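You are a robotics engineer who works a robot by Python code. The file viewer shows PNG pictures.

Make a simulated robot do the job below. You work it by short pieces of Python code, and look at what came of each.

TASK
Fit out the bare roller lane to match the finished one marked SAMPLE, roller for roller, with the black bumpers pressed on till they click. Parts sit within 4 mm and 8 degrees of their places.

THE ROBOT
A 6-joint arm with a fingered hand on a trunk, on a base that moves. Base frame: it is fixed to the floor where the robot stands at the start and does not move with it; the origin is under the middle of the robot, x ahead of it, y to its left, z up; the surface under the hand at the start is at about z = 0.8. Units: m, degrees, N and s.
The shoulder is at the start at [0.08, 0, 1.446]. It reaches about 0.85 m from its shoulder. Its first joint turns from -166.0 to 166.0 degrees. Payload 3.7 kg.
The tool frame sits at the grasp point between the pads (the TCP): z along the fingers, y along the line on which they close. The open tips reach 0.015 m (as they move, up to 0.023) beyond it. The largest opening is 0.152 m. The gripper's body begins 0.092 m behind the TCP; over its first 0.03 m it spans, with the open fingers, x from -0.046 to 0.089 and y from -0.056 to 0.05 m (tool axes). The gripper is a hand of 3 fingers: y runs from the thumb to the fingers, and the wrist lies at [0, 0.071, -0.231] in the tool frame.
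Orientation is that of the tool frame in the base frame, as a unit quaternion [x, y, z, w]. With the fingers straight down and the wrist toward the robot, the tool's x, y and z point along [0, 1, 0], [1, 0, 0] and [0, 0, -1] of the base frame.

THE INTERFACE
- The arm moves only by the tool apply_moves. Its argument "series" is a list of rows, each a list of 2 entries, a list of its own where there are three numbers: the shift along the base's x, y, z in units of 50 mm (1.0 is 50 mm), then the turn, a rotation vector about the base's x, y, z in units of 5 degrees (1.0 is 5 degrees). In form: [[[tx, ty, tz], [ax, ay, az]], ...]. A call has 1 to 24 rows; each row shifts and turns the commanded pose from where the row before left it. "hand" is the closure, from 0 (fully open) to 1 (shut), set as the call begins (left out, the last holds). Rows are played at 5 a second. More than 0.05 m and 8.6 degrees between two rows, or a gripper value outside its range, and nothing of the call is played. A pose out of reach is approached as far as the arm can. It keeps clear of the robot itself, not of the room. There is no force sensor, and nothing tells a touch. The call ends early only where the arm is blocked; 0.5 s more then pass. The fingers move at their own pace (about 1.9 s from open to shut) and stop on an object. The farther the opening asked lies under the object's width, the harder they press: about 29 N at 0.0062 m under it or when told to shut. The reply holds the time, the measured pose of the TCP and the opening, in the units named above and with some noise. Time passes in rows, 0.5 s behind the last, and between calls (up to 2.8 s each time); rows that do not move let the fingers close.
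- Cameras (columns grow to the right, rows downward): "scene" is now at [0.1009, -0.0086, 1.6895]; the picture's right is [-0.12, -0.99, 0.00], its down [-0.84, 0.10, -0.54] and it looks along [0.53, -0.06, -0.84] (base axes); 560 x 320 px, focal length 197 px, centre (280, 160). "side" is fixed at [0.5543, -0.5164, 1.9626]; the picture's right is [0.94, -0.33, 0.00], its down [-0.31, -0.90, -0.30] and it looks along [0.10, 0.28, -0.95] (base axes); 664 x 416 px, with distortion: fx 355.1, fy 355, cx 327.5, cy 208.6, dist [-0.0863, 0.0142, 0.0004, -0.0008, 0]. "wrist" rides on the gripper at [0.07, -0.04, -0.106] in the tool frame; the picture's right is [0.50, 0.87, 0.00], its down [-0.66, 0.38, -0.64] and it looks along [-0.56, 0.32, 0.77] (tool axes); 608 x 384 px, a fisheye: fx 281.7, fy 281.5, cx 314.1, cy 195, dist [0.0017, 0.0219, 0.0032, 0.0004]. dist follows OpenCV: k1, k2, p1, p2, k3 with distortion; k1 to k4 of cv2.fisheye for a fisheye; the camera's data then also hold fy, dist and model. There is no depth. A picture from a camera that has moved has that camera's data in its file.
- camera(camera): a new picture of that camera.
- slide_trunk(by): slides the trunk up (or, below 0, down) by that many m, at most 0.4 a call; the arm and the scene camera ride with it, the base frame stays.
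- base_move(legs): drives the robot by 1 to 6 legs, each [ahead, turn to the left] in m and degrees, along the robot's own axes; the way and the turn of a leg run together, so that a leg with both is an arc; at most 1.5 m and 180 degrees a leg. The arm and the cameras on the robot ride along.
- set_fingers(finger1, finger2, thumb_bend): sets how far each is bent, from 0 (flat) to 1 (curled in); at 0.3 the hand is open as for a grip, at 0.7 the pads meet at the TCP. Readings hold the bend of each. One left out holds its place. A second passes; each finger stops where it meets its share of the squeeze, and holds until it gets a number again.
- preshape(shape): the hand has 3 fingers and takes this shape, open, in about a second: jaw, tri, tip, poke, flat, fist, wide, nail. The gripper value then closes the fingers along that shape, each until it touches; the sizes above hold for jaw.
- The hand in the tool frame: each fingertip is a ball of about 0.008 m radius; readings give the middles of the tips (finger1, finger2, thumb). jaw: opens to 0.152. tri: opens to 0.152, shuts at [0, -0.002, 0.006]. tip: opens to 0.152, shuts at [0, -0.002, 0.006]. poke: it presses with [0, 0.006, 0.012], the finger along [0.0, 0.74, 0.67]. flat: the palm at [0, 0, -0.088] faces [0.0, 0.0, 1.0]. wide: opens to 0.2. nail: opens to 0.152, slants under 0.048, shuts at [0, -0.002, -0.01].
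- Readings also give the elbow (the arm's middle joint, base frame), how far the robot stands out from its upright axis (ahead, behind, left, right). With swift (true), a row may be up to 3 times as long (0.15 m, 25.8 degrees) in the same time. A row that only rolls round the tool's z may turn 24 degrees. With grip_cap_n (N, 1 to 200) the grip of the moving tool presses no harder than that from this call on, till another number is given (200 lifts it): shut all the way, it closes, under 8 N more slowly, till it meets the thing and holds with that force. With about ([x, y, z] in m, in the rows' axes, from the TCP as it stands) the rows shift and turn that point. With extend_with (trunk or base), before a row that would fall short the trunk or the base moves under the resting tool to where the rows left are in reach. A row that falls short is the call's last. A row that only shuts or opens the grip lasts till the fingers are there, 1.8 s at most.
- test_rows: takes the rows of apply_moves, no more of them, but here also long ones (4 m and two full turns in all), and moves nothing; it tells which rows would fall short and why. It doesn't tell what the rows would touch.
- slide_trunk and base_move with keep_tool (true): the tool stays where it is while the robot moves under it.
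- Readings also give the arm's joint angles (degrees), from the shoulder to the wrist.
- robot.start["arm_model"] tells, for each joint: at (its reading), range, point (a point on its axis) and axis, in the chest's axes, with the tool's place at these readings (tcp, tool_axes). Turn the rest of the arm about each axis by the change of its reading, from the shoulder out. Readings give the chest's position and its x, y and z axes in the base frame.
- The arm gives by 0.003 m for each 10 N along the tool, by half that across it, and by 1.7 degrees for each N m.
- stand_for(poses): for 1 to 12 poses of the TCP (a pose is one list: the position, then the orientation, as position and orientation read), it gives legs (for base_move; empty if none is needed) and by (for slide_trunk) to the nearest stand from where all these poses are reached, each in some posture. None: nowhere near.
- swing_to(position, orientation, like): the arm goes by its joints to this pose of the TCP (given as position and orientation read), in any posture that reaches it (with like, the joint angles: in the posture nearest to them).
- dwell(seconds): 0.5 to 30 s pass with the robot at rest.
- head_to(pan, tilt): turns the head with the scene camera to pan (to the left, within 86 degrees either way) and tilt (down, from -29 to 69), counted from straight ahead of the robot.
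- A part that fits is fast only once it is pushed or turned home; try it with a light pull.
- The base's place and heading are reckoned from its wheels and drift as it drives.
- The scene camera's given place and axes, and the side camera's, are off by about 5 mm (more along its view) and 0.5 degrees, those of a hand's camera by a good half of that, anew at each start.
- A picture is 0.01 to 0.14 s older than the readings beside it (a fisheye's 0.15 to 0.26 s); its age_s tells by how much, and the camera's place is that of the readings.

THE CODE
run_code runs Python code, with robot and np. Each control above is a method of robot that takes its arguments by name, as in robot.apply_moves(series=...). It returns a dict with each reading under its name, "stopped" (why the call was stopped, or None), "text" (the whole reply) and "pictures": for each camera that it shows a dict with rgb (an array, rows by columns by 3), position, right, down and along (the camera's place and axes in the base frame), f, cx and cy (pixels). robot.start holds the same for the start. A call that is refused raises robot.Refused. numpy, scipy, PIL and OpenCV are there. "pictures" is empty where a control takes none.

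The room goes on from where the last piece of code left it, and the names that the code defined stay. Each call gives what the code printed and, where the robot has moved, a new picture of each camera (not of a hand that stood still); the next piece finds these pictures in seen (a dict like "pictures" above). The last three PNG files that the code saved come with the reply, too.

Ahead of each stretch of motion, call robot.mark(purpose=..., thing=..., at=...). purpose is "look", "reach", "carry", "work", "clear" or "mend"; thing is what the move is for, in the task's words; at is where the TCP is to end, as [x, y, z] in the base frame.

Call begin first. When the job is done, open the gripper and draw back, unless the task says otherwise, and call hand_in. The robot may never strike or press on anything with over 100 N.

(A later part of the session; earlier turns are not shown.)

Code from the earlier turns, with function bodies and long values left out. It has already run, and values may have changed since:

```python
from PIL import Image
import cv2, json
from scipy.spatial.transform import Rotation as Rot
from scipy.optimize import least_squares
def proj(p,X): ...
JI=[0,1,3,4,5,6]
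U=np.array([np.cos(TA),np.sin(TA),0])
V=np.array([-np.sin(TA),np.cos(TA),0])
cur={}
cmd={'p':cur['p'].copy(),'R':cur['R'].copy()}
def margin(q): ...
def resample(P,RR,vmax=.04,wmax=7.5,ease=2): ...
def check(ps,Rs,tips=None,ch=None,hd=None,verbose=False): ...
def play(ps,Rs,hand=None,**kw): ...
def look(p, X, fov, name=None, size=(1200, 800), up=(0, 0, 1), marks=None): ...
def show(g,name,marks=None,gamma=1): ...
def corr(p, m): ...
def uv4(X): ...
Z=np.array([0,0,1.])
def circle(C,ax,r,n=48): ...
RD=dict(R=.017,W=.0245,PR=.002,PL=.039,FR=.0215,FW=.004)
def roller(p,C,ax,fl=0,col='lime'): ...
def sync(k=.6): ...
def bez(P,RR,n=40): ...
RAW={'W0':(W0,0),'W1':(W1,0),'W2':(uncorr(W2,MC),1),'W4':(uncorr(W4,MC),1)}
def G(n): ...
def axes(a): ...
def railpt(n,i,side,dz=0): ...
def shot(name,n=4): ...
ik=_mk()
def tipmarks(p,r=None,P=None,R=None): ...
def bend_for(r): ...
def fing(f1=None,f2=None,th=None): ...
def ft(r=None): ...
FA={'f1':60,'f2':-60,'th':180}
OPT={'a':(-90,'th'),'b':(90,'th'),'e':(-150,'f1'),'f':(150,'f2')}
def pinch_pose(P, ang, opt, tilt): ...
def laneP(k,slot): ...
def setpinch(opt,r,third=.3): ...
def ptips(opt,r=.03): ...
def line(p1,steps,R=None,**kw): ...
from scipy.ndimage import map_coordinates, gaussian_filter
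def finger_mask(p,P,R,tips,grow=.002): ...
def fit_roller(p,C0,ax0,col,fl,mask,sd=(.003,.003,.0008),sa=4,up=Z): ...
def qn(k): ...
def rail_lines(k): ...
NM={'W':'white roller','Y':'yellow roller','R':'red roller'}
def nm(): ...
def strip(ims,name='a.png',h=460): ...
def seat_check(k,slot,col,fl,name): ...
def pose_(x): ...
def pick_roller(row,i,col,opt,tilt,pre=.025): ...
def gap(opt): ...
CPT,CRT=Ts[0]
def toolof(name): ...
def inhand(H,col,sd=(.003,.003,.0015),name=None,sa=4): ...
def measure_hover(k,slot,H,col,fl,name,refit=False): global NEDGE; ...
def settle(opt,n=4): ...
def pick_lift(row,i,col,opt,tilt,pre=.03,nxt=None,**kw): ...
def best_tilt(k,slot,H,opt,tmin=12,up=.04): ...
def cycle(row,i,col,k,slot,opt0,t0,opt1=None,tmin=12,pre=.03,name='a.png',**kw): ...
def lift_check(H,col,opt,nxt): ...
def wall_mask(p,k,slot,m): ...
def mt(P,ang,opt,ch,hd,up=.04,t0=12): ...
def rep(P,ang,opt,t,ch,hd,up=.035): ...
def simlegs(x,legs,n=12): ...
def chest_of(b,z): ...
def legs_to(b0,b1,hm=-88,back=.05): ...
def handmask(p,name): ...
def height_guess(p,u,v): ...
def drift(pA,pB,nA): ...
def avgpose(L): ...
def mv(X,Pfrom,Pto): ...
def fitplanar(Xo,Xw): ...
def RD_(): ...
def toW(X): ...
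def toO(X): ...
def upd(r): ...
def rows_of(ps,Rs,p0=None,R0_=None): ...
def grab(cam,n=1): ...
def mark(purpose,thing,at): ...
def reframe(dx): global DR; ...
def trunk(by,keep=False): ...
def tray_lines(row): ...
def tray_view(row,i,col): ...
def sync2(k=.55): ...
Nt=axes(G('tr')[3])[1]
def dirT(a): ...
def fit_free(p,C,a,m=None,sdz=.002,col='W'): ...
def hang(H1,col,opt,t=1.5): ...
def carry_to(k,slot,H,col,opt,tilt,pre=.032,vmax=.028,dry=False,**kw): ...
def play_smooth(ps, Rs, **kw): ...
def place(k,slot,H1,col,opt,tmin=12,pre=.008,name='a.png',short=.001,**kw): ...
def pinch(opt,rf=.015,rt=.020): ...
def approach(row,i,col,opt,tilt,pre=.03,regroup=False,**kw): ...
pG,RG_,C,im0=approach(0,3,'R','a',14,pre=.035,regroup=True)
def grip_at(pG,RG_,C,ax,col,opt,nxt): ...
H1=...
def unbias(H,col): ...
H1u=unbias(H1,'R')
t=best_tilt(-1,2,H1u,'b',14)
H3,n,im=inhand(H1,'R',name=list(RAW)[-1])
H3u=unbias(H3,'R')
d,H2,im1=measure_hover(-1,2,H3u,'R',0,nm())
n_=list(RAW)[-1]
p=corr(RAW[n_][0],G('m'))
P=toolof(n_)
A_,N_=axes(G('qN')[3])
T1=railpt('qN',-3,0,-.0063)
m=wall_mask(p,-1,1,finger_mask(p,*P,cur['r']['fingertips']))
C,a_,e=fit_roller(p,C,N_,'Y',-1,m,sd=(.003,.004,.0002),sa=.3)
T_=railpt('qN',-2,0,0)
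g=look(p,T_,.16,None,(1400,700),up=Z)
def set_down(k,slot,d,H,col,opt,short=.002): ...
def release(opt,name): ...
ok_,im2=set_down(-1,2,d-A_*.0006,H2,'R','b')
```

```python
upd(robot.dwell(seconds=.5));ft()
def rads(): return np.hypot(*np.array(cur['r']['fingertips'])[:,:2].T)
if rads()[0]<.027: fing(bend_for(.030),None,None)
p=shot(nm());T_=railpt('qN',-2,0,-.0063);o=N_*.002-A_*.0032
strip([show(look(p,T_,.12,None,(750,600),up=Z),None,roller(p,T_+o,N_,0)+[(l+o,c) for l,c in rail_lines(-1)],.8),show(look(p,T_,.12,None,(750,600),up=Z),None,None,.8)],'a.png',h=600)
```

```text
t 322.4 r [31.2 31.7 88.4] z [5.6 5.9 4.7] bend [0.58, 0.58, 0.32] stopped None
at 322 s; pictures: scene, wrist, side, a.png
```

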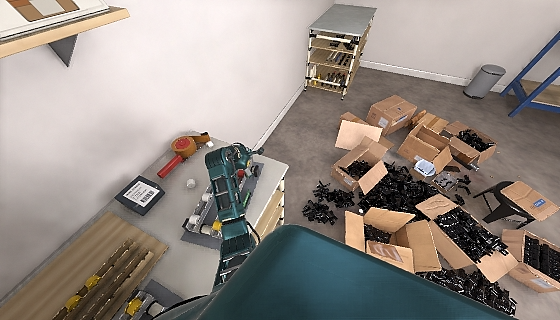

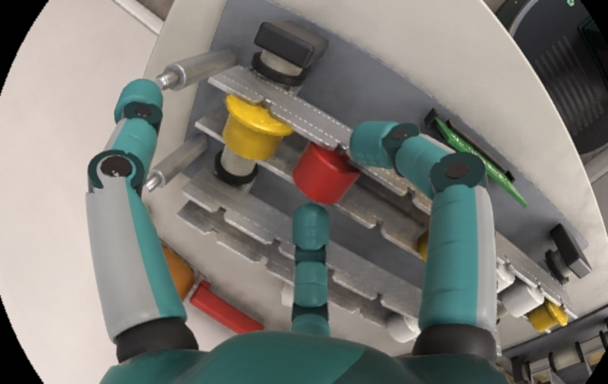

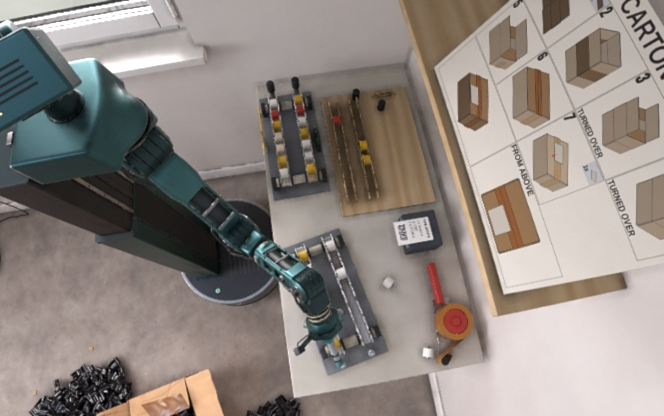

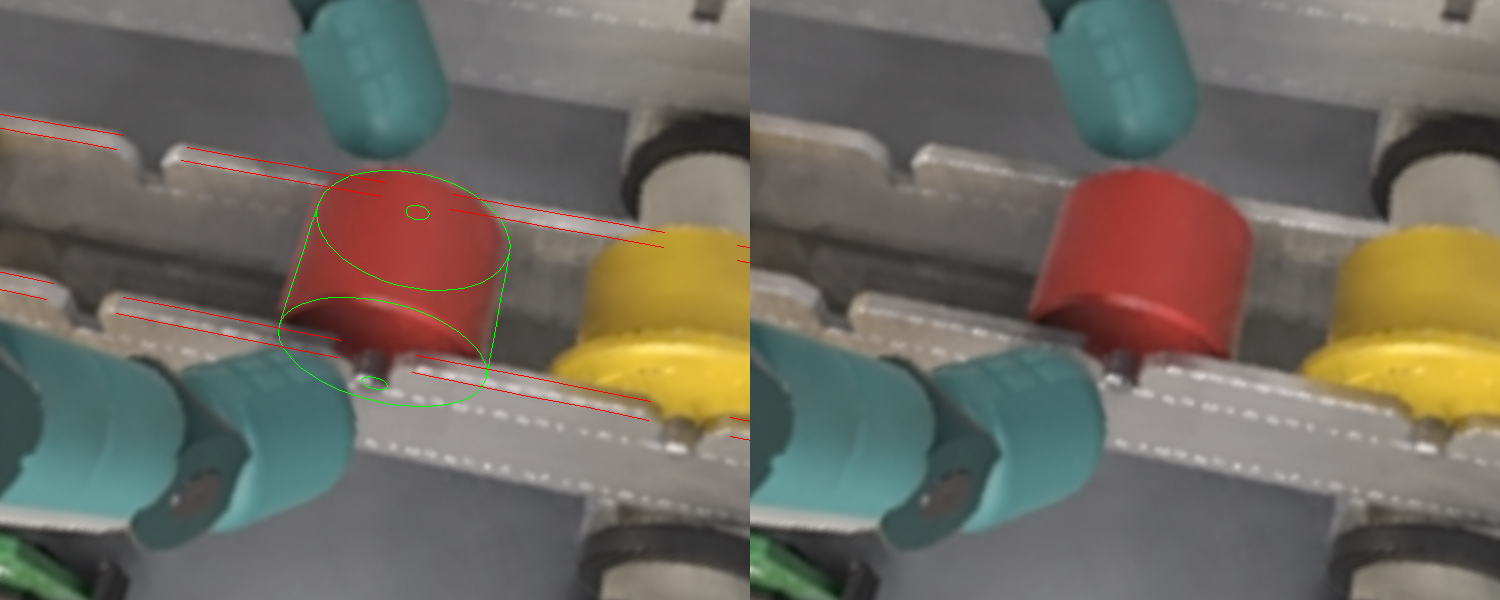

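```python
def release(opt,name):
    mark('clear',name,cmd['p']+Z*.05)
    t=OPT[opt][1];b=bend_for(.030);v={f:(None if f==t else b) for f in FA};fing(v['f1'],v['f2'],v['th'])
    for i in range(3):
        if rads().min()>.0275: break
        upd(robot.dwell(seconds=.5));ft()
def fetch(row,i,col,opt,tilt,k,slot,pre=.035,**kw):
    sync(.3);pG,RG_,C,im0=approach(row,i,col,opt,tilt,pre=pre,**kw);globals().update(pG=pG,RG_=RG_,C=C)
    H1,im,good=grip_at(pG,RG_,C,Nt,col,opt,laneP(k,slot));strip([im0,im],'a.png',h=520);print(H1,good)
    if good: H1,good=hang(H1,col,opt);print(good)
    return H1,good
TOFF=np.array([-.001,0,-.0015])
H1,good=fetch(0,2,'R','a',14,1,2)
```

```text
{'arm': 0.028, 'tip': 0.03, 'margin': 5.6, 'zmax': 1.037, 'q': [-17.0, 40.0, 65.0, 51.0, -85.0, 113.0]}
t 327.1 err [-1.9 -1.3 -1. ] [ 0.04  0.09 -0.06] q [  15.5   39.5   91.4   12.5 -109.4  -11.5] chest [ 0.20736744 -0.04496542  1.295     ] bend [0.58, 0.58, 0.32] open 0.0922
t 331.6 err [-0.6 -0.9 -0.3] [-0.16 -0.07 -0.12] q [-17.3  39.7  64.2  50.5 -84.1 111.9] chest [ 0.20726683 -0.04486604  1.295     ] bend [0.58, 0.58, 0.32] open 0.0922
roller fit: shift (axial, along, up) mm [-2.5  0.1 -0. ] axis deg [-0.  0.] n 51 rms px 0.31
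roller fit: shift (axial, along, up) mm [-0.  0. -0.] axis deg [-0.  0.] n 51 rms px 0.31
roller seen at: along 0.6 across -1.7; picture pose-cmd [-0.9 -0.6  1.8] n 51
correction [-0.9  0.6  0. ] z sync 0.3
t 332.9 err [-1.6  1.1 -0.9] [-0.17 -0.08  0.  ] q [-17.5  39.1  60.4  50.9 -81.2 108.6] chest [ 0.20736622 -0.04476543  1.295     ] bend [0.58, 0.58, 0.32] open 0.0922
t 334.2 r [25.2 23.5 88.4] z [7.4 8.1 4.7] bend [0.61, 0.61, 0.32] stopped None
tip gap 42.5
t 334.7 r [25.2 23.3 88.4] z [7.4 7.1 4.7] bend [0.61, 0.62, 0.32] stopped None
gap 42.3
GAP ODD
(array([-2.62360439e-17,  1.45089968e-02,  1.84695052e-02]), array([ 1.00000000e+00, -1.46353903e-16, -6.97157782e-17])) False
at 335 s; pictures: scene, wrist, side, a.png
```

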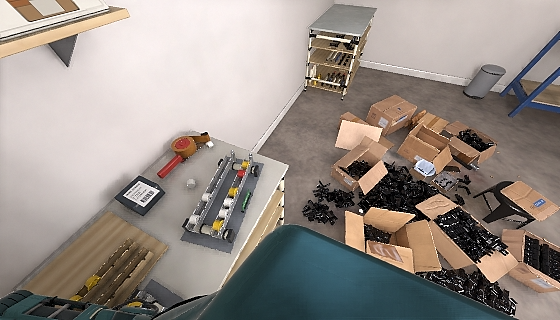

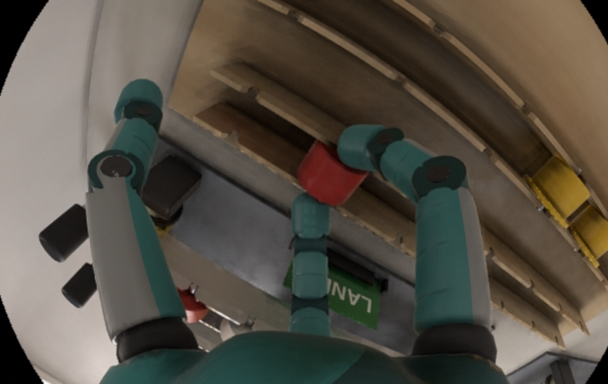

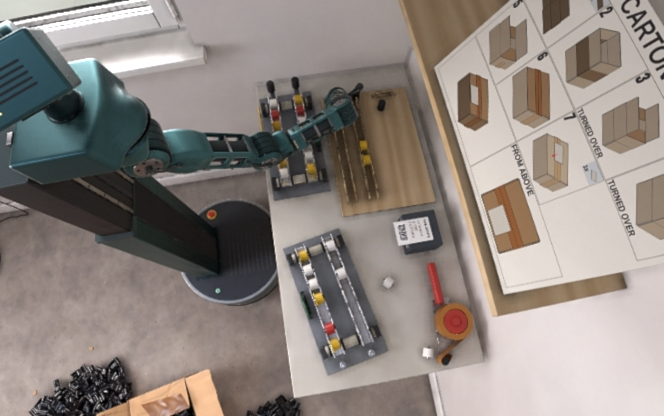

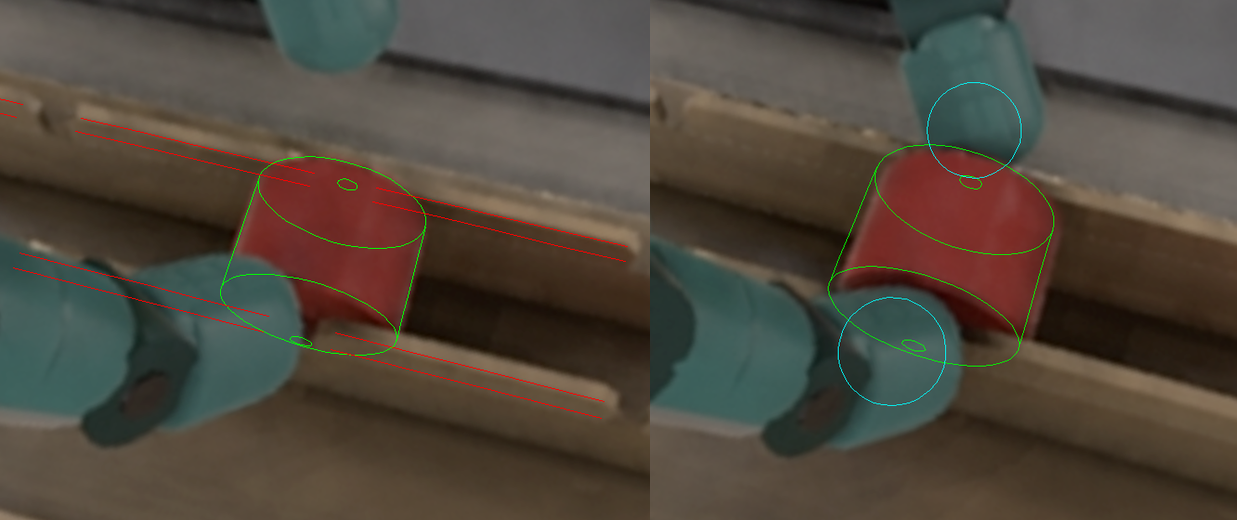

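```python
line(cmd['p']+Z*.0011,[1]);ft();pinch('a');g=settle('a')
if g<40.3:
    H=(RG_.T@(C-cmd['p']),RG_.T@Nt);H1,im,good=lift_check(H,'R','a',toO(laneP(1,2)));im.save('a.png');print(H1,good)
    if good: H1,good=hang(H1,'R','a');print(good)
```

```text
t 334.9 err [ 0.1 -0.8 -1.9] [-0.29 -0.18 -0.01] q [-17.4  39.1  60.5  50.8 -81.3 108.6] chest [ 0.20706745 -0.04496725  1.295     ] bend [0.61, 0.62, 0.32] open 0.0881
t 334.9 r [25.6 23.3 88.4] z [8.1 7.1 4.7] bend [0.61, 0.62, 0.32] stopped None
t 335.8 r [24.6 24.3 88.4] z [8.3 7.  4.7] bend [0.61, 0.62, 0.32] stopped None
tip gap 42.2
t 337.3 r [26.  22.8 88.4] z [8.2 8.2 4.7] bend [0.61, 0.62, 0.32] stopped None
gap 42.3
at 337 s; pictures: scene, wrist, side
```

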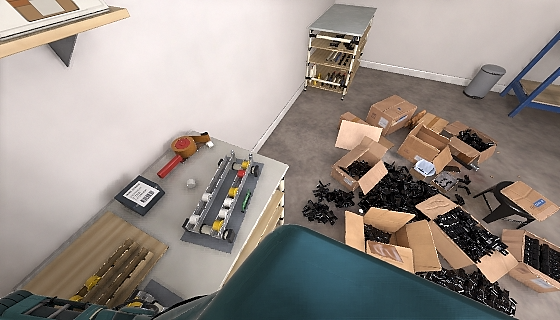

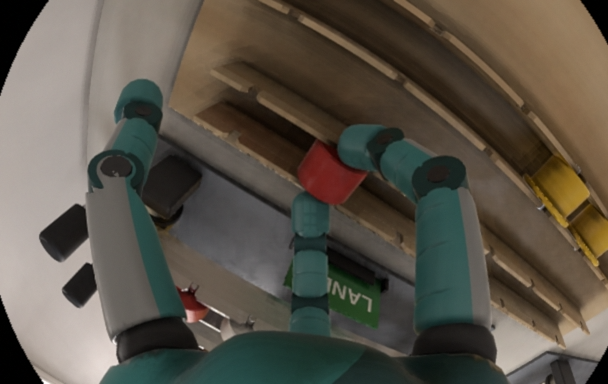

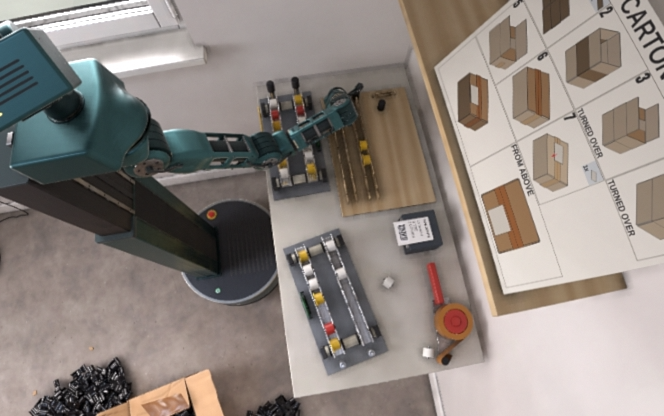

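```python
print((cur['p']-cmd['p'])*1e3);line(cmd['p']+Z*.0012,[1,1]);ft();print(gap('a'));pinch('a');g=settle('a')
p=shot(nm());P=toolof(list(RAW)[-1]);print((P[0]-cmd['p'])*1e3,(cur['p']-cmd['p'])*1e3)
strip([show(look(p,C,.08,None,(700,620),up=Z),None,roller(p,C,Nt,0)+tray_lines(0),.7),show(look(p,C,.08,None,(700,620),up=Z),None,None,.7)],'a.png',h=620)
```

```text
[-0.06310002 -0.64609738 -1.55067724]
t 337.8 err [-1.4  1.1 -1.6] [-0.28 -0.07  0.  ] q [-17.5  39.1  60.9  50.8 -81.5 108.9] chest [ 0.20736744 -0.04496542  1.295     ] bend [0.61, 0.62, 0.32] open 0.0882
t 337.8 r [24.6 22.8 88.4] z [8.1 8.2 4.7] bend [0.61, 0.62, 0.32] stopped None
41.303147579815274
t 338.7 r [24.6 22.8 88.4] z [8.1 8.2 4.7] bend [0.61, 0.62, 0.32] stopped None
tip gap 41.3
t 339.2 r [24.6 22.8 88.4] z [8.1 8.2 4.7] bend [0.61, 0.62, 0.32] stopped None
gap 41.3
[0.24792138 0.39941718 0.81360628] [-1.27344762  1.04655105 -1.45067724]
at 339 s; pictures: scene, wrist, side, a.png
```

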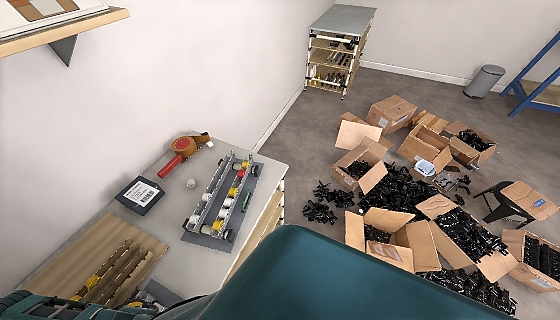

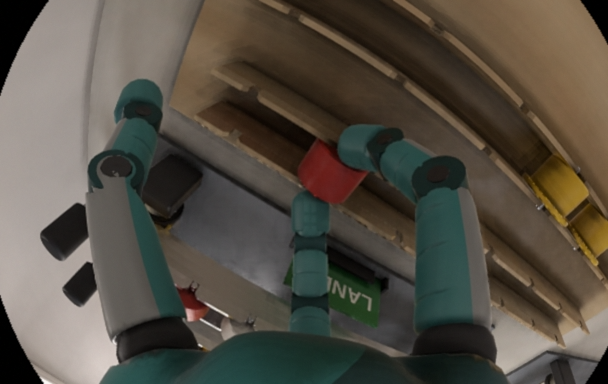

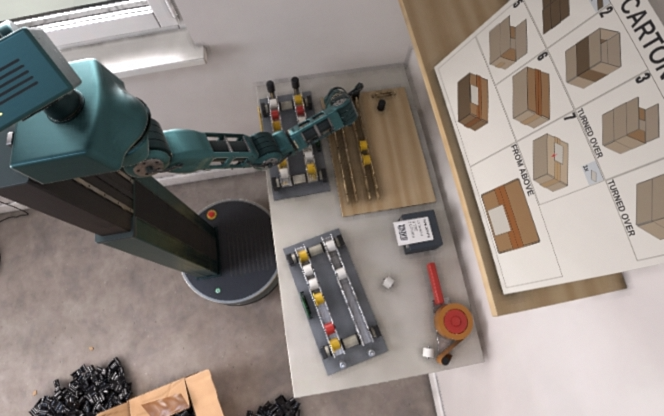

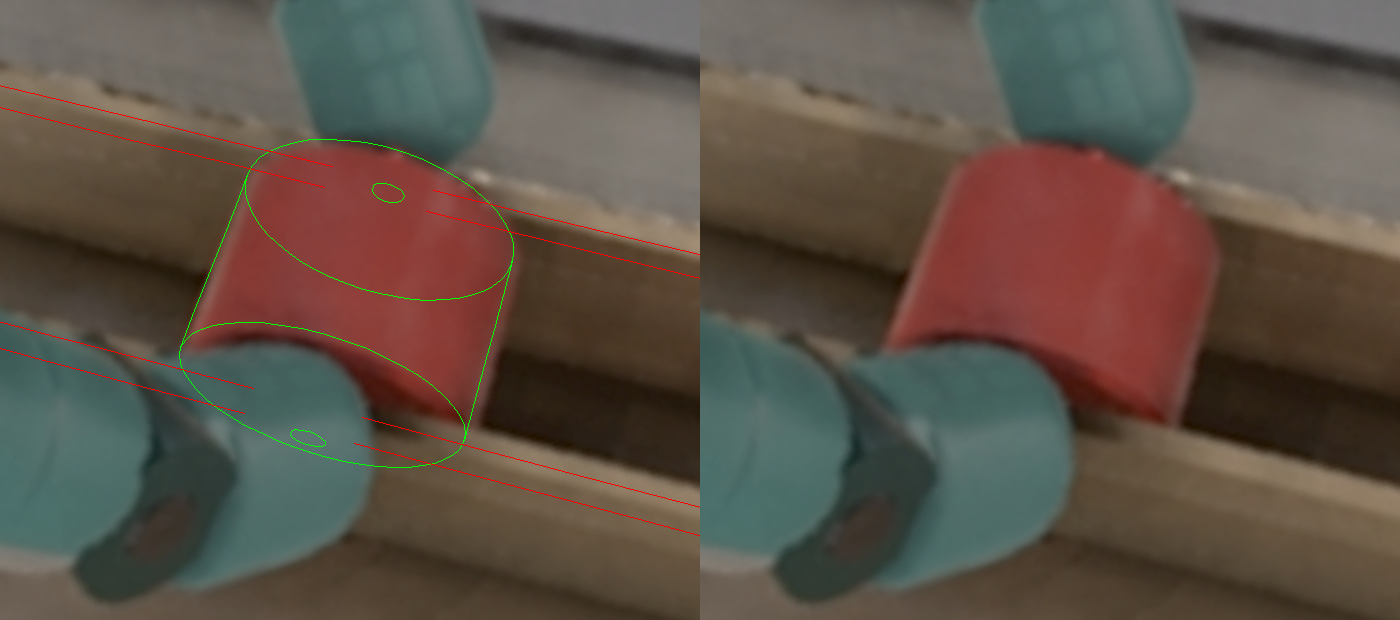

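```python
H=(RG_.T@(C-cmd['p']),RG_.T@Nt);H1,im,good=lift_check(H,'R','a',toO(laneP(1,2)));im.save('a.png');print(H1,good)
if good: H1,good=hang(H1,'R','a');print(good)
```

```text
t 340.7 err [ 1.2  1.8 -1.5] [-0.17 -0.08  0.  ] q [-17.4  39.8  65.3  50.4 -84.8 112.8] chest [ 0.20736622 -0.04476543  1.295     ] bend [0.61, 0.62, 0.32] open 0.0877
t 340.7 r [24.7 22.8 88.4] z [8.1 8.2 4.7] bend [0.61, 0.62, 0.32] stopped None
roller fit: shift (axial, along, up) mm [ 0.5 -0.1 -0.5] axis deg [-1.1  0.7] n 55 rms px 0.15
roller fit: shift (axial, along, up) mm [-0.1 -0.  -0.1] axis deg [-0.1  0.1] n 56 rms px 0.15
n 56 gap 41.4 contact 13.6 mm from the axle, axis off by 1.4 deg
(array([0.00046654, 0.015064  , 0.02129699]), array([ 0.99968937, -0.02350843, -0.00827744])) False
at 341 s; pictures: scene, wrist, side, a.png
```

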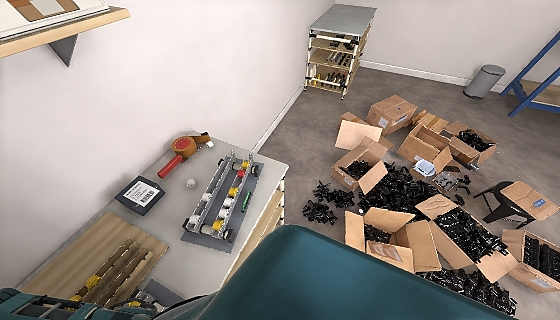

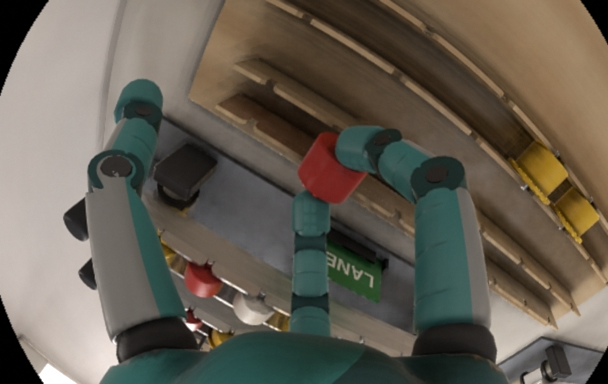

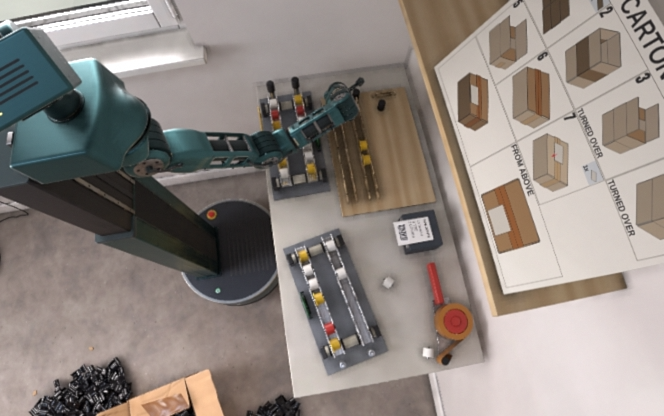

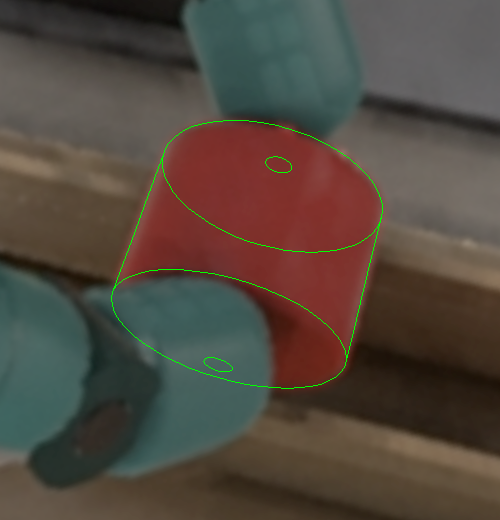

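```python
H1,good=hang(H1,'R','a');print(good)
def to_hover(k,slot,H1,col,opt,tmin=14,**kw):
    Hu=unbias(H1,col);t=best_tilt(k,slot,Hu,opt,tmin);print('tilt',t);carry_to(k,slot,Hu,col,opt,t,pre=.008,**kw)
    H3,n,im=inhand(H1,col,name=list(RAW)[-1],sd=(.002,.003,.001),sa=2);print(H3,n)
    d,H2,im1=measure_hover(k,slot,unbias(H3,col),col,-(col=='Y'),nm());strip([im1,im],'a.png',h=520);return d,H2
if good: d,H2=to_hover(1,2,H1,'R','b',vmax=.03)
```

```text
roller fit: shift (axial, along, up) mm [-0.   0.  -0.1] axis deg [-0.   0.1] n 55 rms px 0.15
roller fit: shift (axial, along, up) mm [-0.  0. -0.] axis deg [0.  0.2] n 56 rms px 0.15
hang: tips 0.0 mm, roller 0.09 mm 0.3 deg [0.0004 0.0151 0.0214]
True
tilt 14
{'arm': 0.028, 'tip': 0.028, 'margin': 5.0, 'zmax': 1.038, 'q': [38.0, 42.0, 73.0, -35.0, -73.0, -139.0]}
t 346.7 err [ 0.3  1.4 -0.6] [-0.14  0.   -0.36] q [  12.1   46.5   81.7   -0.2 -109.2  -22.4] chest [ 0.20746805 -0.04506481  1.295     ] bend [0.62, 0.64, 0.32] open 0.0868
t 350.8 err [ 0.1  1.4 -0.8] [-0.15  0.15 -0.06] q [  37.3   41.1   72.2  -35.3  -71.4 -137.9] chest [ 0.20736744 -0.04496542  1.295     ] bend [0.65, 0.67, 0.32] open 0.0833
t 350.8 r [17.4 15.  88.4] z [6.7 5.3 4.7] bend [0.65, 0.67, 0.32] stopped None
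roller fit: shift (axial, along, up) mm [ 3.1 -0.2 -0.3] axis deg [-0.4  0. ] n 10 rms px 0.4
rail in view: dn 0.8 (score 60) ds -2.2 (score 50) n 137
to go: along -1.0 across -0.1 down 27.5; axis yaw -0.2 tilt -0.2
roller fit: shift (axial, along, up) mm [ 3.1  0.  -0.2] axis deg [-0.3  0.1] n 10 rms px 0.4
roller fit: shift (axial, along, up) mm [0.  0.1 0. ] axis deg [-0.2  0.3] n 11 rms px 0.46
(array([0.00360455, 0.01514418, 0.02150075]), array([ 0.99925591, -0.03412145, -0.01798221])) 11
roller fit: shift (axial, along, up) mm [ 0.3 -0.1 -0.1] axis deg [-0.3  0.2] n 11 rms px 0.46
rail in view: dn 0.8 (score 60) ds -2.8 (score 42) n 135
to go: along -1.7 across 3.1 down 27.3; axis yaw 0.2 tilt -0.5
at 351 s; pictures: scene, wrist, side, a.png
```

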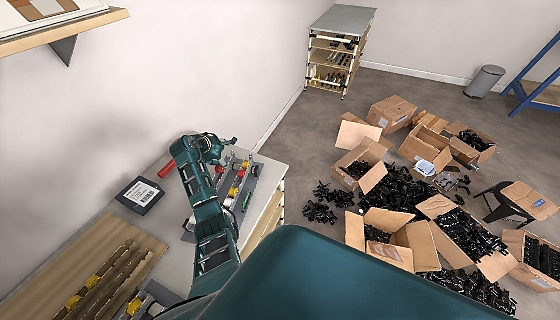

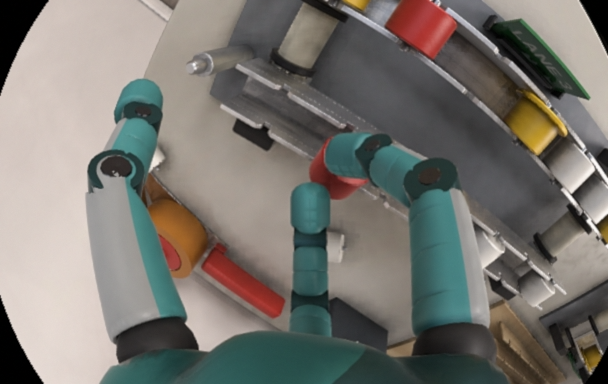

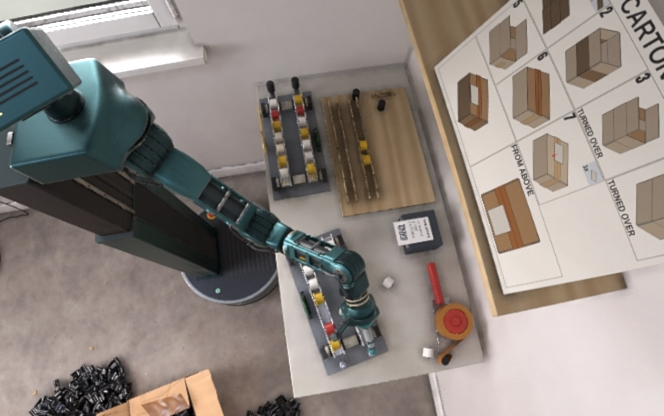

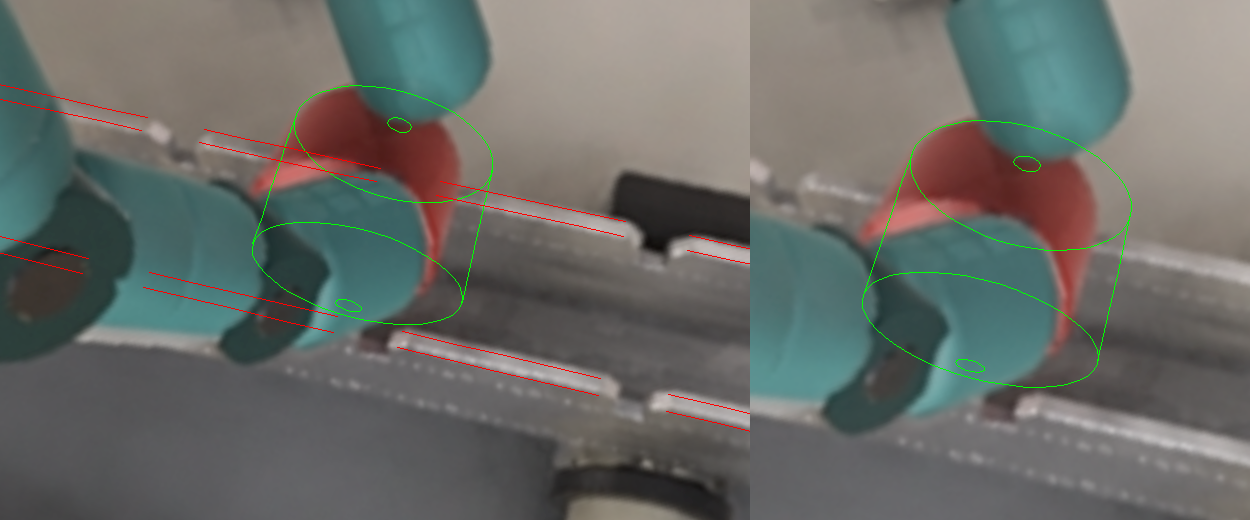

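```python
n_=nm();p=shot(n_,8);T_=railpt('qF',-2,0,0);P=toolof(n_)
g=look(p,T_+Z*.012,.09,None,(900,900),up=Z);show(g,'a.png',None,.7)
s1=grab('side',8);c1=grab('scene',8)
strip([Image.fromarray(s1['rgb'][270:370,310:410]).resize((800,800),Image.BICUBIC),Image.fromarray(c1['rgb'][120:220,170:270]).resize((800,800),Image.BICUBIC)],'b.png',h=800)
```

```text
at 351 s; pictures: a.png, b.png
```

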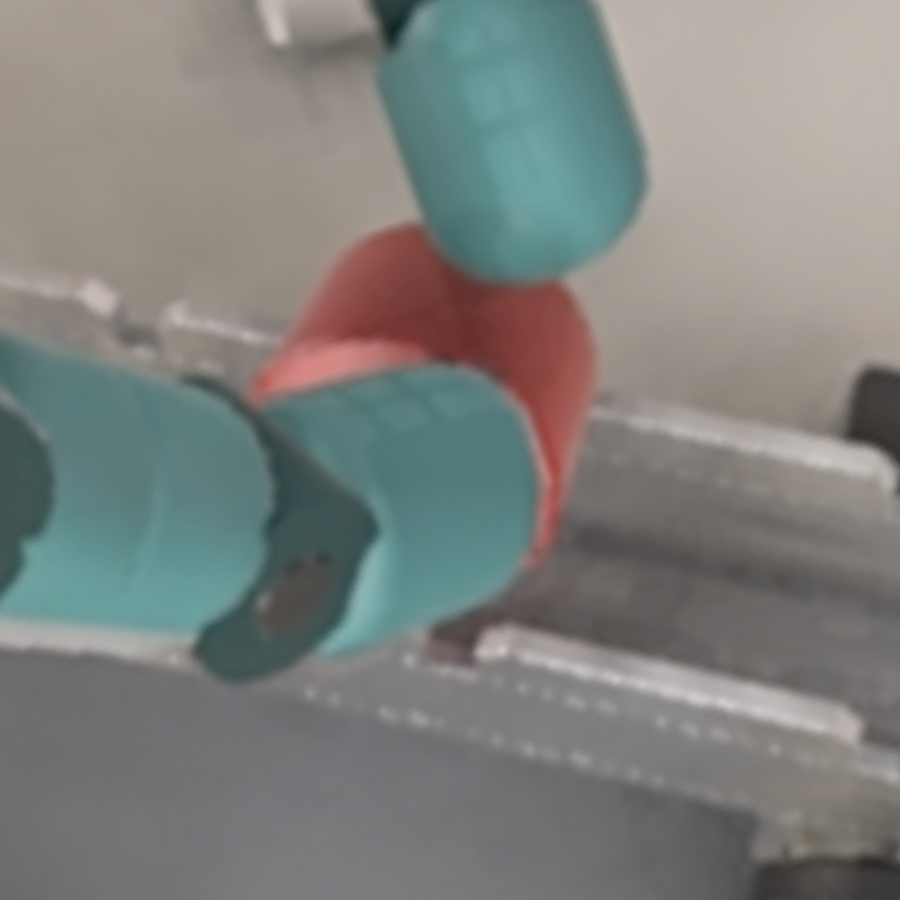

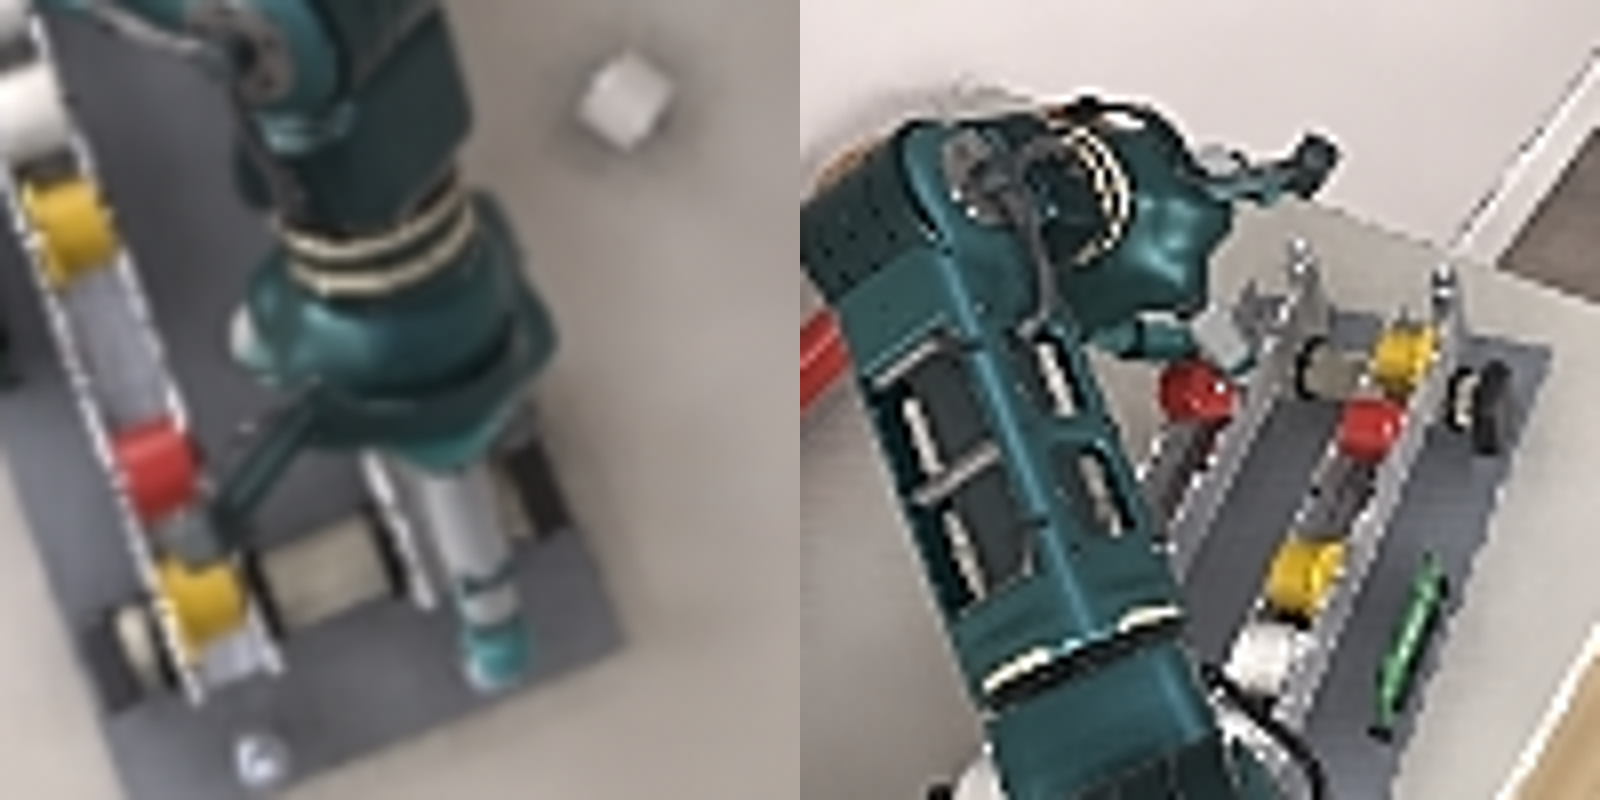

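```python
A_,N_=axes(G('qF')[3])
rimP=np.array([(252,392),(272,360),(305,343),(360,339),(420,347),(543,478),(548,520),(532,566)],float)
farP=np.array([(345,255),(375,232),(418,224),(568,284),(588,315),(596,355)],float)
sideP=np.array([(275,350),(305,305),(330,272),(590,400),(575,460),(558,520)],float)
def pose5(x): a=N_+A_*x[3]+Z*x[4];return T_+A_*x[0]+N_*x[1]+Z*x[2],a/np.linalg.norm(a)
def dcurve(W,Q): return np.array([np.min(np.linalg.norm(W-q,axis=1)) for q in Q])
def f(x):
    C,a=pose5(x);n1=proj(g,circle(C-a*RD['W']/2,a,RD['R'],900));n2=proj(g,circle(C+a*RD['W']/2,a,RD['R'],900));h=cv2.convexHull(np.vstack([n1,n2]).astype(np.float32))
    return np.r_[dcurve(n1,rimP),dcurve(n2,farP),[cv2.pointPolygonTest(h,tuple(q),True) for q in sideP]]
for x0 in([0,0,.015,0,-.5],[.005,0,.008,0,-.4],[0,0,0,0,0]):
    r=least_squares(f,x0,x_scale=[1e-3]*3+[.05]*2,diff_step=None);C,a=pose5(r.x);print((r.x[:3]*1e3).round(1),np.degrees(np.arctan(r.x[3:])).round(1),np.sqrt(np.mean(r.fun**2)).round(1))
    if x0[2]==.015: CR,aR=C,a
o=N_*.0008-A_*.0025
show(g,'a.png',roller(p,CR,aR,0)+[(l+o,c) for l,c in rail_lines(1)]+tipmarks(p,P=P[0],R=P[1]),.7)
print([((P[0]+P[1]@np.array(t)-T_)@np.array([A_,N_,Z]).T*1e3).round(1) for t in cur['r']['fingertips']])
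```

```text
[4.3 5.  8.1] [ -3.6 -25.9] 3.0
[4.5 6.7 5.9] [ -3.7 -24.9] 3.1
[4.5 6.5 6.2] [ -3.6 -25. ] 3.1
[array([ -3. , -13.1,  34.9]), array([-5.2, 15.1, 37.2]), array([-97. ,  -1.4,  61.3])]
at 351 s; pictures: a.png
```

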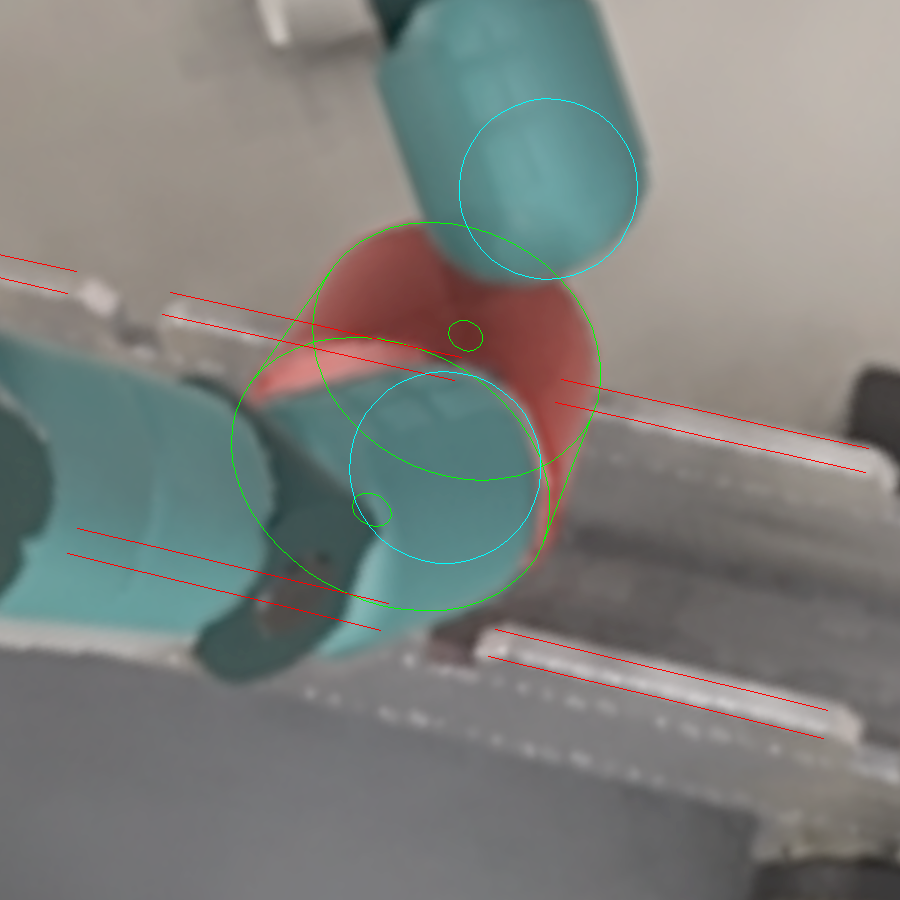

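```python
def tipedge(rgb,box,dirv):
    x0,y0,x1,y1=box;f=cv2.resize(rgb[y0:y1,x0:x1].astype(np.float32),None,fx=6,fy=6,interpolation=cv2.INTER_CUBIC);t=(np.minimum(f[...,1],f[...,2])-f[...,0])/(f.mean(2)+20)>.17
    t=cv2.morphologyEx(t.astype(np.uint8),cv2.MORPH_OPEN,np.ones((13,13),np.uint8));yy,xx=np.nonzero(t)
    return np.percentile((xx/6+x0)*dirv[0]+(yy/6+y0)*dirv[1],99.5) if len(xx) else 0
names=[n for n in RAW if n[0]=='W' and int(n[1:])>=55]
for n_ in names:
    im=RAW[n_][0]['rgb'];P=toolof(n_)
    # knuckle of finger 2 (its lower pad edge) and the tip ends
    g_=im[215:262,300:322].astype(float);prof=(np.minimum(g_[...,1],g_[...,2])-g_[...,0]).mean(1);dp=np.diff(gaussian_filter(prof,.8));k=np.argmin(dp[8:38])+8;kk=k+.5*(dp[k-1]-dp[k+1])/(dp[k-1]-2*dp[k]+dp[k+1]+1e-9)
    print(n_,uv4(P[0]),'thumb %.1f'%tipedge(im,(230,120,300,172),(1,.3)),'f1 %.1f'%-tipedge(im,(320,120,400,178),(-1,.3)),'f2 knuckle %.1f'%(kk+215))
```

```text
W55 [ 0.6005 -0.2758  0.9255] thumb 349.6 f1 0.0 f2 knuckle 239.8
W56 [ 0.6005 -0.2758  0.9255] thumb 349.6 f1 0.0 f2 knuckle 239.8
W57 [ 0.6097 -0.2673  0.9216] thumb 349.6 f1 0.0 f2 knuckle 239.7
W58 [ 0.6097 -0.2673  0.9216] thumb 349.6 f1 0.0 f2 knuckle 239.7
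W59 [ 0.6101 -0.2678  0.8963] thumb 349.7 f1 0.0 f2 knuckle 240.3
W60 [ 0.6102 -0.2674  0.8966] thumb 314.0 f1 0.0 f2 knuckle 250.4
W61 [0.7784 0.1353 0.8574] thumb 334.3 f1 0.0 f2 knuckle 234.1
W62 [ 0.6057 -0.3201  0.9268] thumb 338.7 f1 0.0 f2 knuckle 227.2
W63 [0.7779 0.0773 0.8561] thumb 328.8 f1 0.0 f2 knuckle 238.3
W64 [0.7778 0.0774 0.8561] thumb 329.4 f1 0.0 f2 knuckle 236.1
W65 [0.7781 0.0764 0.8835] thumb 329.8 f1 0.0 f2 knuckle 235.4
W66 [0.7781 0.0764 0.8835] thumb 329.8 f1 0.0 f2 knuckle 235.4
W67 [0.7779 0.0766 0.8835] thumb 329.1 f1 0.0 f2 knuckle 235.2
W68 [ 0.6062 -0.3178  0.9282] thumb 329.4 f1 0.0 f2 knuckle 235.9
W69 [ 0.6062 -0.3178  0.9282] thumb 329.4 f1 0.0 f2 knuckle 236.0
W70 [ 0.6045 -0.319   0.9   ] thumb 329.4 f1 0.0 f2 knuckle 235.9
W71 [ 0.6041 -0.3185  0.8998] thumb 309.4 f1 0.0 f2 knuckle 239.8
W72 [0.8536 0.1921 0.8855] thumb 329.6 f1 0.0 f2 knuckle 235.0
W73 [ 0.615  -0.362   0.9348] thumb 330.6 f1 0.0 f2 knuckle 235.5
W74 [ 0.6134 -0.3641  0.9008] thumb 329.8 f1 0.0 f2 knuckle 235.4
W75 [ 0.6138 -0.3635  0.9004] thumb 315.3 f1 0.0 f2 knuckle 239.7
W76 [0.7766 0.0185 0.8826] thumb 329.8 f1 0.0 f2 knuckle 234.7
W77 [0.7766 0.0185 0.8826] thumb 329.8 f1 0.0 f2 knuckle 234.8
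W78 [0.778  0.0193 0.8569] thumb 313.4 f1 0.0 f2 knuckle 249.1
W79 [0.778  0.0195 0.8574] thumb 334.2 f1 0.0 f2 knuckle 236.9
W80 [0.7768 0.0189 0.8826] thumb 333.3 f1 0.0 f2 knuckle 236.8
W81 [0.7767 0.019  0.8824] thumb 333.4 f1 0.0 f2 knuckle 236.7
W82 [ 0.6956 -0.3015  0.927 ] thumb 334.2 f1 0.0 f2 knuckle 237.2
W83 [ 0.6941 -0.3012  0.9003] thumb 331.8 f1 0.0 f2 knuckle 236.8
W84 [ 0.695  -0.2995  0.8995] thumb 309.1 f1 0.0 f2 knuckle 248.4
W85 [ 0.7445 -0.0564  0.9846] thumb 312.4 f1 0.0 f2 knuckle 248.8
W86 [ 0.7502 -0.05    0.9842] thumb 312.1 f1 0.0 f2 knuckle 248.9
W87 [ 0.75   -0.0501  0.9842] thumb 312.1 f1 0.0 f2 knuckle 248.8
W88 [ 0.75   -0.0501  0.9842] thumb 312.1 f1 0.0 f2 knuckle 248.9
W89 [ 0.7501 -0.0501  0.9842] thumb 312.1 f1 0.0 f2 knuckle 248.8
W90 [ 0.7501 -0.0501  0.9842] thumb 312.4 f1 0.0 f2 knuckle 248.7
W91 [ 0.7774 -0.0397  0.8783] thumb 312.0 f1 0.0 f2 knuckle 248.1
W92 [ 0.776  -0.0367  0.8846] thumb 334.9 f1 0.0 f2 knuckle 236.6
W93 [ 0.7312 -0.4775  0.929 ] thumb 332.9 f1 0.0 f2 knuckle 234.7
W94 [ 0.7312 -0.4776  0.929 ] thumb 333.0 f1 0.0 f2 knuckle 234.7
W95 [0.8519 0.0205 0.883 ] thumb 312.1 f1 0.0 f2 knuckle 249.1
W96 [0.8509 0.021  0.8856] thumb 333.0 f1 0.0 f2 knuckle 236.3
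W97 [0.8508 0.021  0.8852] thumb 333.0 f1 0.0 f2 knuckle 236.2
W98 [ 0.6418 -0.4961  0.9283] thumb 333.6 f1 0.0 f2 knuckle 236.7
W99 [ 0.6408 -0.4929  0.9024] thumb 335.3 f1 0.0 f2 knuckle 237.0
W100 [ 0.6402 -0.4932  0.8986] thumb 311.2 f1 0.0 f2 knuckle 243.6
W101 [ 0.6402 -0.4932  0.8986] thumb 311.2 f1 0.0 f2 knuckle 243.7
W102 [0.7806 0.3292 0.8776] thumb 0.0 f1 305.0 f2 knuckle 247.8
W103 [0.776  0.3266 0.8812] thumb 0.0 f1 284.1 f2 knuckle 236.6
W104 [0.7761 0.3268 0.881 ] thumb 0.0 f1 284.1 f2 knuckle 236.5
W105 [ 0.6297 -0.455   0.9267] thumb 0.0 f1 284.5 f2 knuckle 237.2
W106 [ 0.6297 -0.455   0.9267] thumb 0.0 f1 284.5 f2 knuckle 237.2
W107 [ 0.63   -0.4531  0.9019] thumb 0.0 f1 284.5 f2 knuckle 237.3
W108 [ 0.6312 -0.4542  0.902 ] thumb 0.0 f1 287.2 f2 knuckle 244.4
W109 [ 0.6301 -0.453   0.9006] thumb 0.0 f1 306.8 f2 knuckle 248.1
W110 [0.777  0.2693 0.8794] thumb 0.0 f1 306.9 f2 knuckle 248.2
W111 [0.7765 0.2717 0.8561] thumb 0.0 f1 294.5 f2 knuckle 237.0
W112 [0.777  0.2709 0.8587] thumb 0.0 f1 294.6 f2 knuckle 235.1
W113 [0.7772 0.2709 0.8826] thumb 0.0 f1 292.2 f2 knuckle 234.9
W114 [0.7773 0.2709 0.8825] thumb 0.0 f1 292.3 f2 knuckle 234.9
W115 [ 0.7223 -0.4354  0.9268] thumb 0.0 f1 279.2 f2 knuckle 232.1
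W116 [ 0.7223 -0.4354  0.9268] thumb 0.0 f1 279.2 f2 knuckle 232.1
W117 [ 0.7223 -0.4354  0.9268] thumb 0.0 f1 279.2 f2 knuckle 232.1
at 351 s; pictures: none, as the robot has not moved
```

```python
def pinch_free(C,a,opt,tilt,h,roll=1.):
    # pinch a roller (centre C, axis a, possibly sloping) h above its axle; the sign of a picks the hand's heading
    ah=a*[1,1,0];ah/=np.linalg.norm(ah);ang=np.degrees(np.arctan2(ah@V,ah@U));p,R=pinch_pose(C+Z*h,ang,opt,tilt)
    c=np.cross(ah,a);Q=Rot.from_rotvec(c/max(np.linalg.norm(c),1e-9)*np.arcsin(np.linalg.norm(c))*roll).as_matrix();return C+Q@(p-C),Q@R,Q@Z
for t in(12,16,20):
  for roll in(1,.7):
    pG,RG_,up=pinch_free(CR,aR,'b',t,.0115,roll);q,d=ik(pG,RG_,cur['ch'],cur['hd'])
    print(t,roll,None if q is None else q[JI].round(),round(d,3),round(margin(q)),[((pG+RG_@x-T_)@np.array([A_,N_,Z]).T*1e3).round(0) for x in ptips('b')])
```

```text
12 1 None 0.626 -99 [array([  9., -13.,  29.]), array([ 6., 33.,  6.]), array([-90.,  13.,  36.])]
12 0.7 [  32.   59.   31.  -52.  -70. -128.] 0.6 29 [array([  9., -16.,  26.]), array([ 6., 33., 10.]), array([-89.,   9.,  38.])]
16 1 None 0.617 -99 [array([  9., -13.,  29.]), array([ 6., 33.,  6.]), array([-88.,  16.,  42.])]
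16 0.7 [  31.   54.   39.  -54.  -70. -129.] 0.592 37 [array([  9., -16.,  26.]), array([ 6., 33., 10.]), array([-88.,  11.,  44.])]
20 1 None 0.609 -99 [array([  9., -14.,  29.]), array([ 6., 33.,  6.]), array([-86.,  19.,  48.])]
20 0.7 [  30.   50.   45.  -57.  -70. -129.] 0.584 43 [array([  9., -16.,  26.]), array([ 6., 33., 10.]), array([-86.,  13.,  50.])]
at 351 s; pictures: none, as the robot has not moved
```

```python
def dcyl(X,C,a,R=.0164,W=.0235):
    d=X-C;ax=abs(d@a);rd=np.linalg.norm(d-a*(d@a));return np.hypot(max(ax-W/2,0),max(rd-R,0))
off=cmd['p']-P[0];print(off*1e3)
pG,RG_,up=pinch_free(CR+off,aR,'b',19,.0112,.92)
mark('mend','red roller',pG);setpinch('b',.030)
p_keep=cmd['p'].copy();trunk(1.258-cur['ch'][2],keep=True)
n_=nm();p=shot(n_);P2=toolof(n_);g=look(p,T_+Z*.012,.09,None,(900,900),up=Z);show(g,'a.png',roller(p,CR,aR,0)+[(l+o,c) for l,c in rail_lines(1)],.7);print((P2[0]-P[0])*1e3,(cur['p']-p_keep)*1e3);ft()
ps,Rs=resample(*bez([cmd['p'],cmd['p']+Z*.003+N_*.008,pG+up*.022,pG+up*.01,pG],[cmd['R'],cmd['R'],RG_,RG_,RG_]),vmax=.008,wmax=5);check(ps,Rs,ptips('b'))
print([round(min(dcyl(a+R@x,CR+off,aR) for x in ptips('b')[:2])*1e3,1) for a,R in zip(ps,Rs)])
```

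```text
[-0.9023054   0.97479941  0.46532198]
t 352.1 r [28.7 26.1 88.4] z [5.7 4.5 4.7] bend [0.6, 0.61, 0.32] stopped None
t 353.2 [ 0.7217 -0.4343  0.927 ] [ 0.7215 -0.4344  0.9271] [ 0.20785645 -0.04316241  1.2581    ] [  37.3   43.3   76.3  -34.2  -76.6 -141.6]
[-0.74095395 -0.60985449  1.06474337] [ 0.56905942  0.20442757 -0.23842848]
t 353.2 r [31.1 31.3 88.4] z [5.4 6.5 4.7] bend [0.58, 0.58, 0.32] stopped None
rows 9 margin 30.5 dmax 0.592 jump 7 {'upper': (0.091, 'lane8'), 'fore': (0.101, 'lane8'), 'wrist': (0.082, 'lane2'), 'cam': (0.12, 'lane1'), 'tips': (0.004, 'lane2')} end q [  29.   56.   40.  -58.  -73. -133.]
[np.float64(19.0), np.float64(20.0), np.float64(19.9), np.float64(19.1), np.float64(17.8), np.float64(15.8), np.float64(13.7), np.float64(13.8), np.float64(13.9)]
at 353 s; pictures: scene, wrist, side, a.png
```

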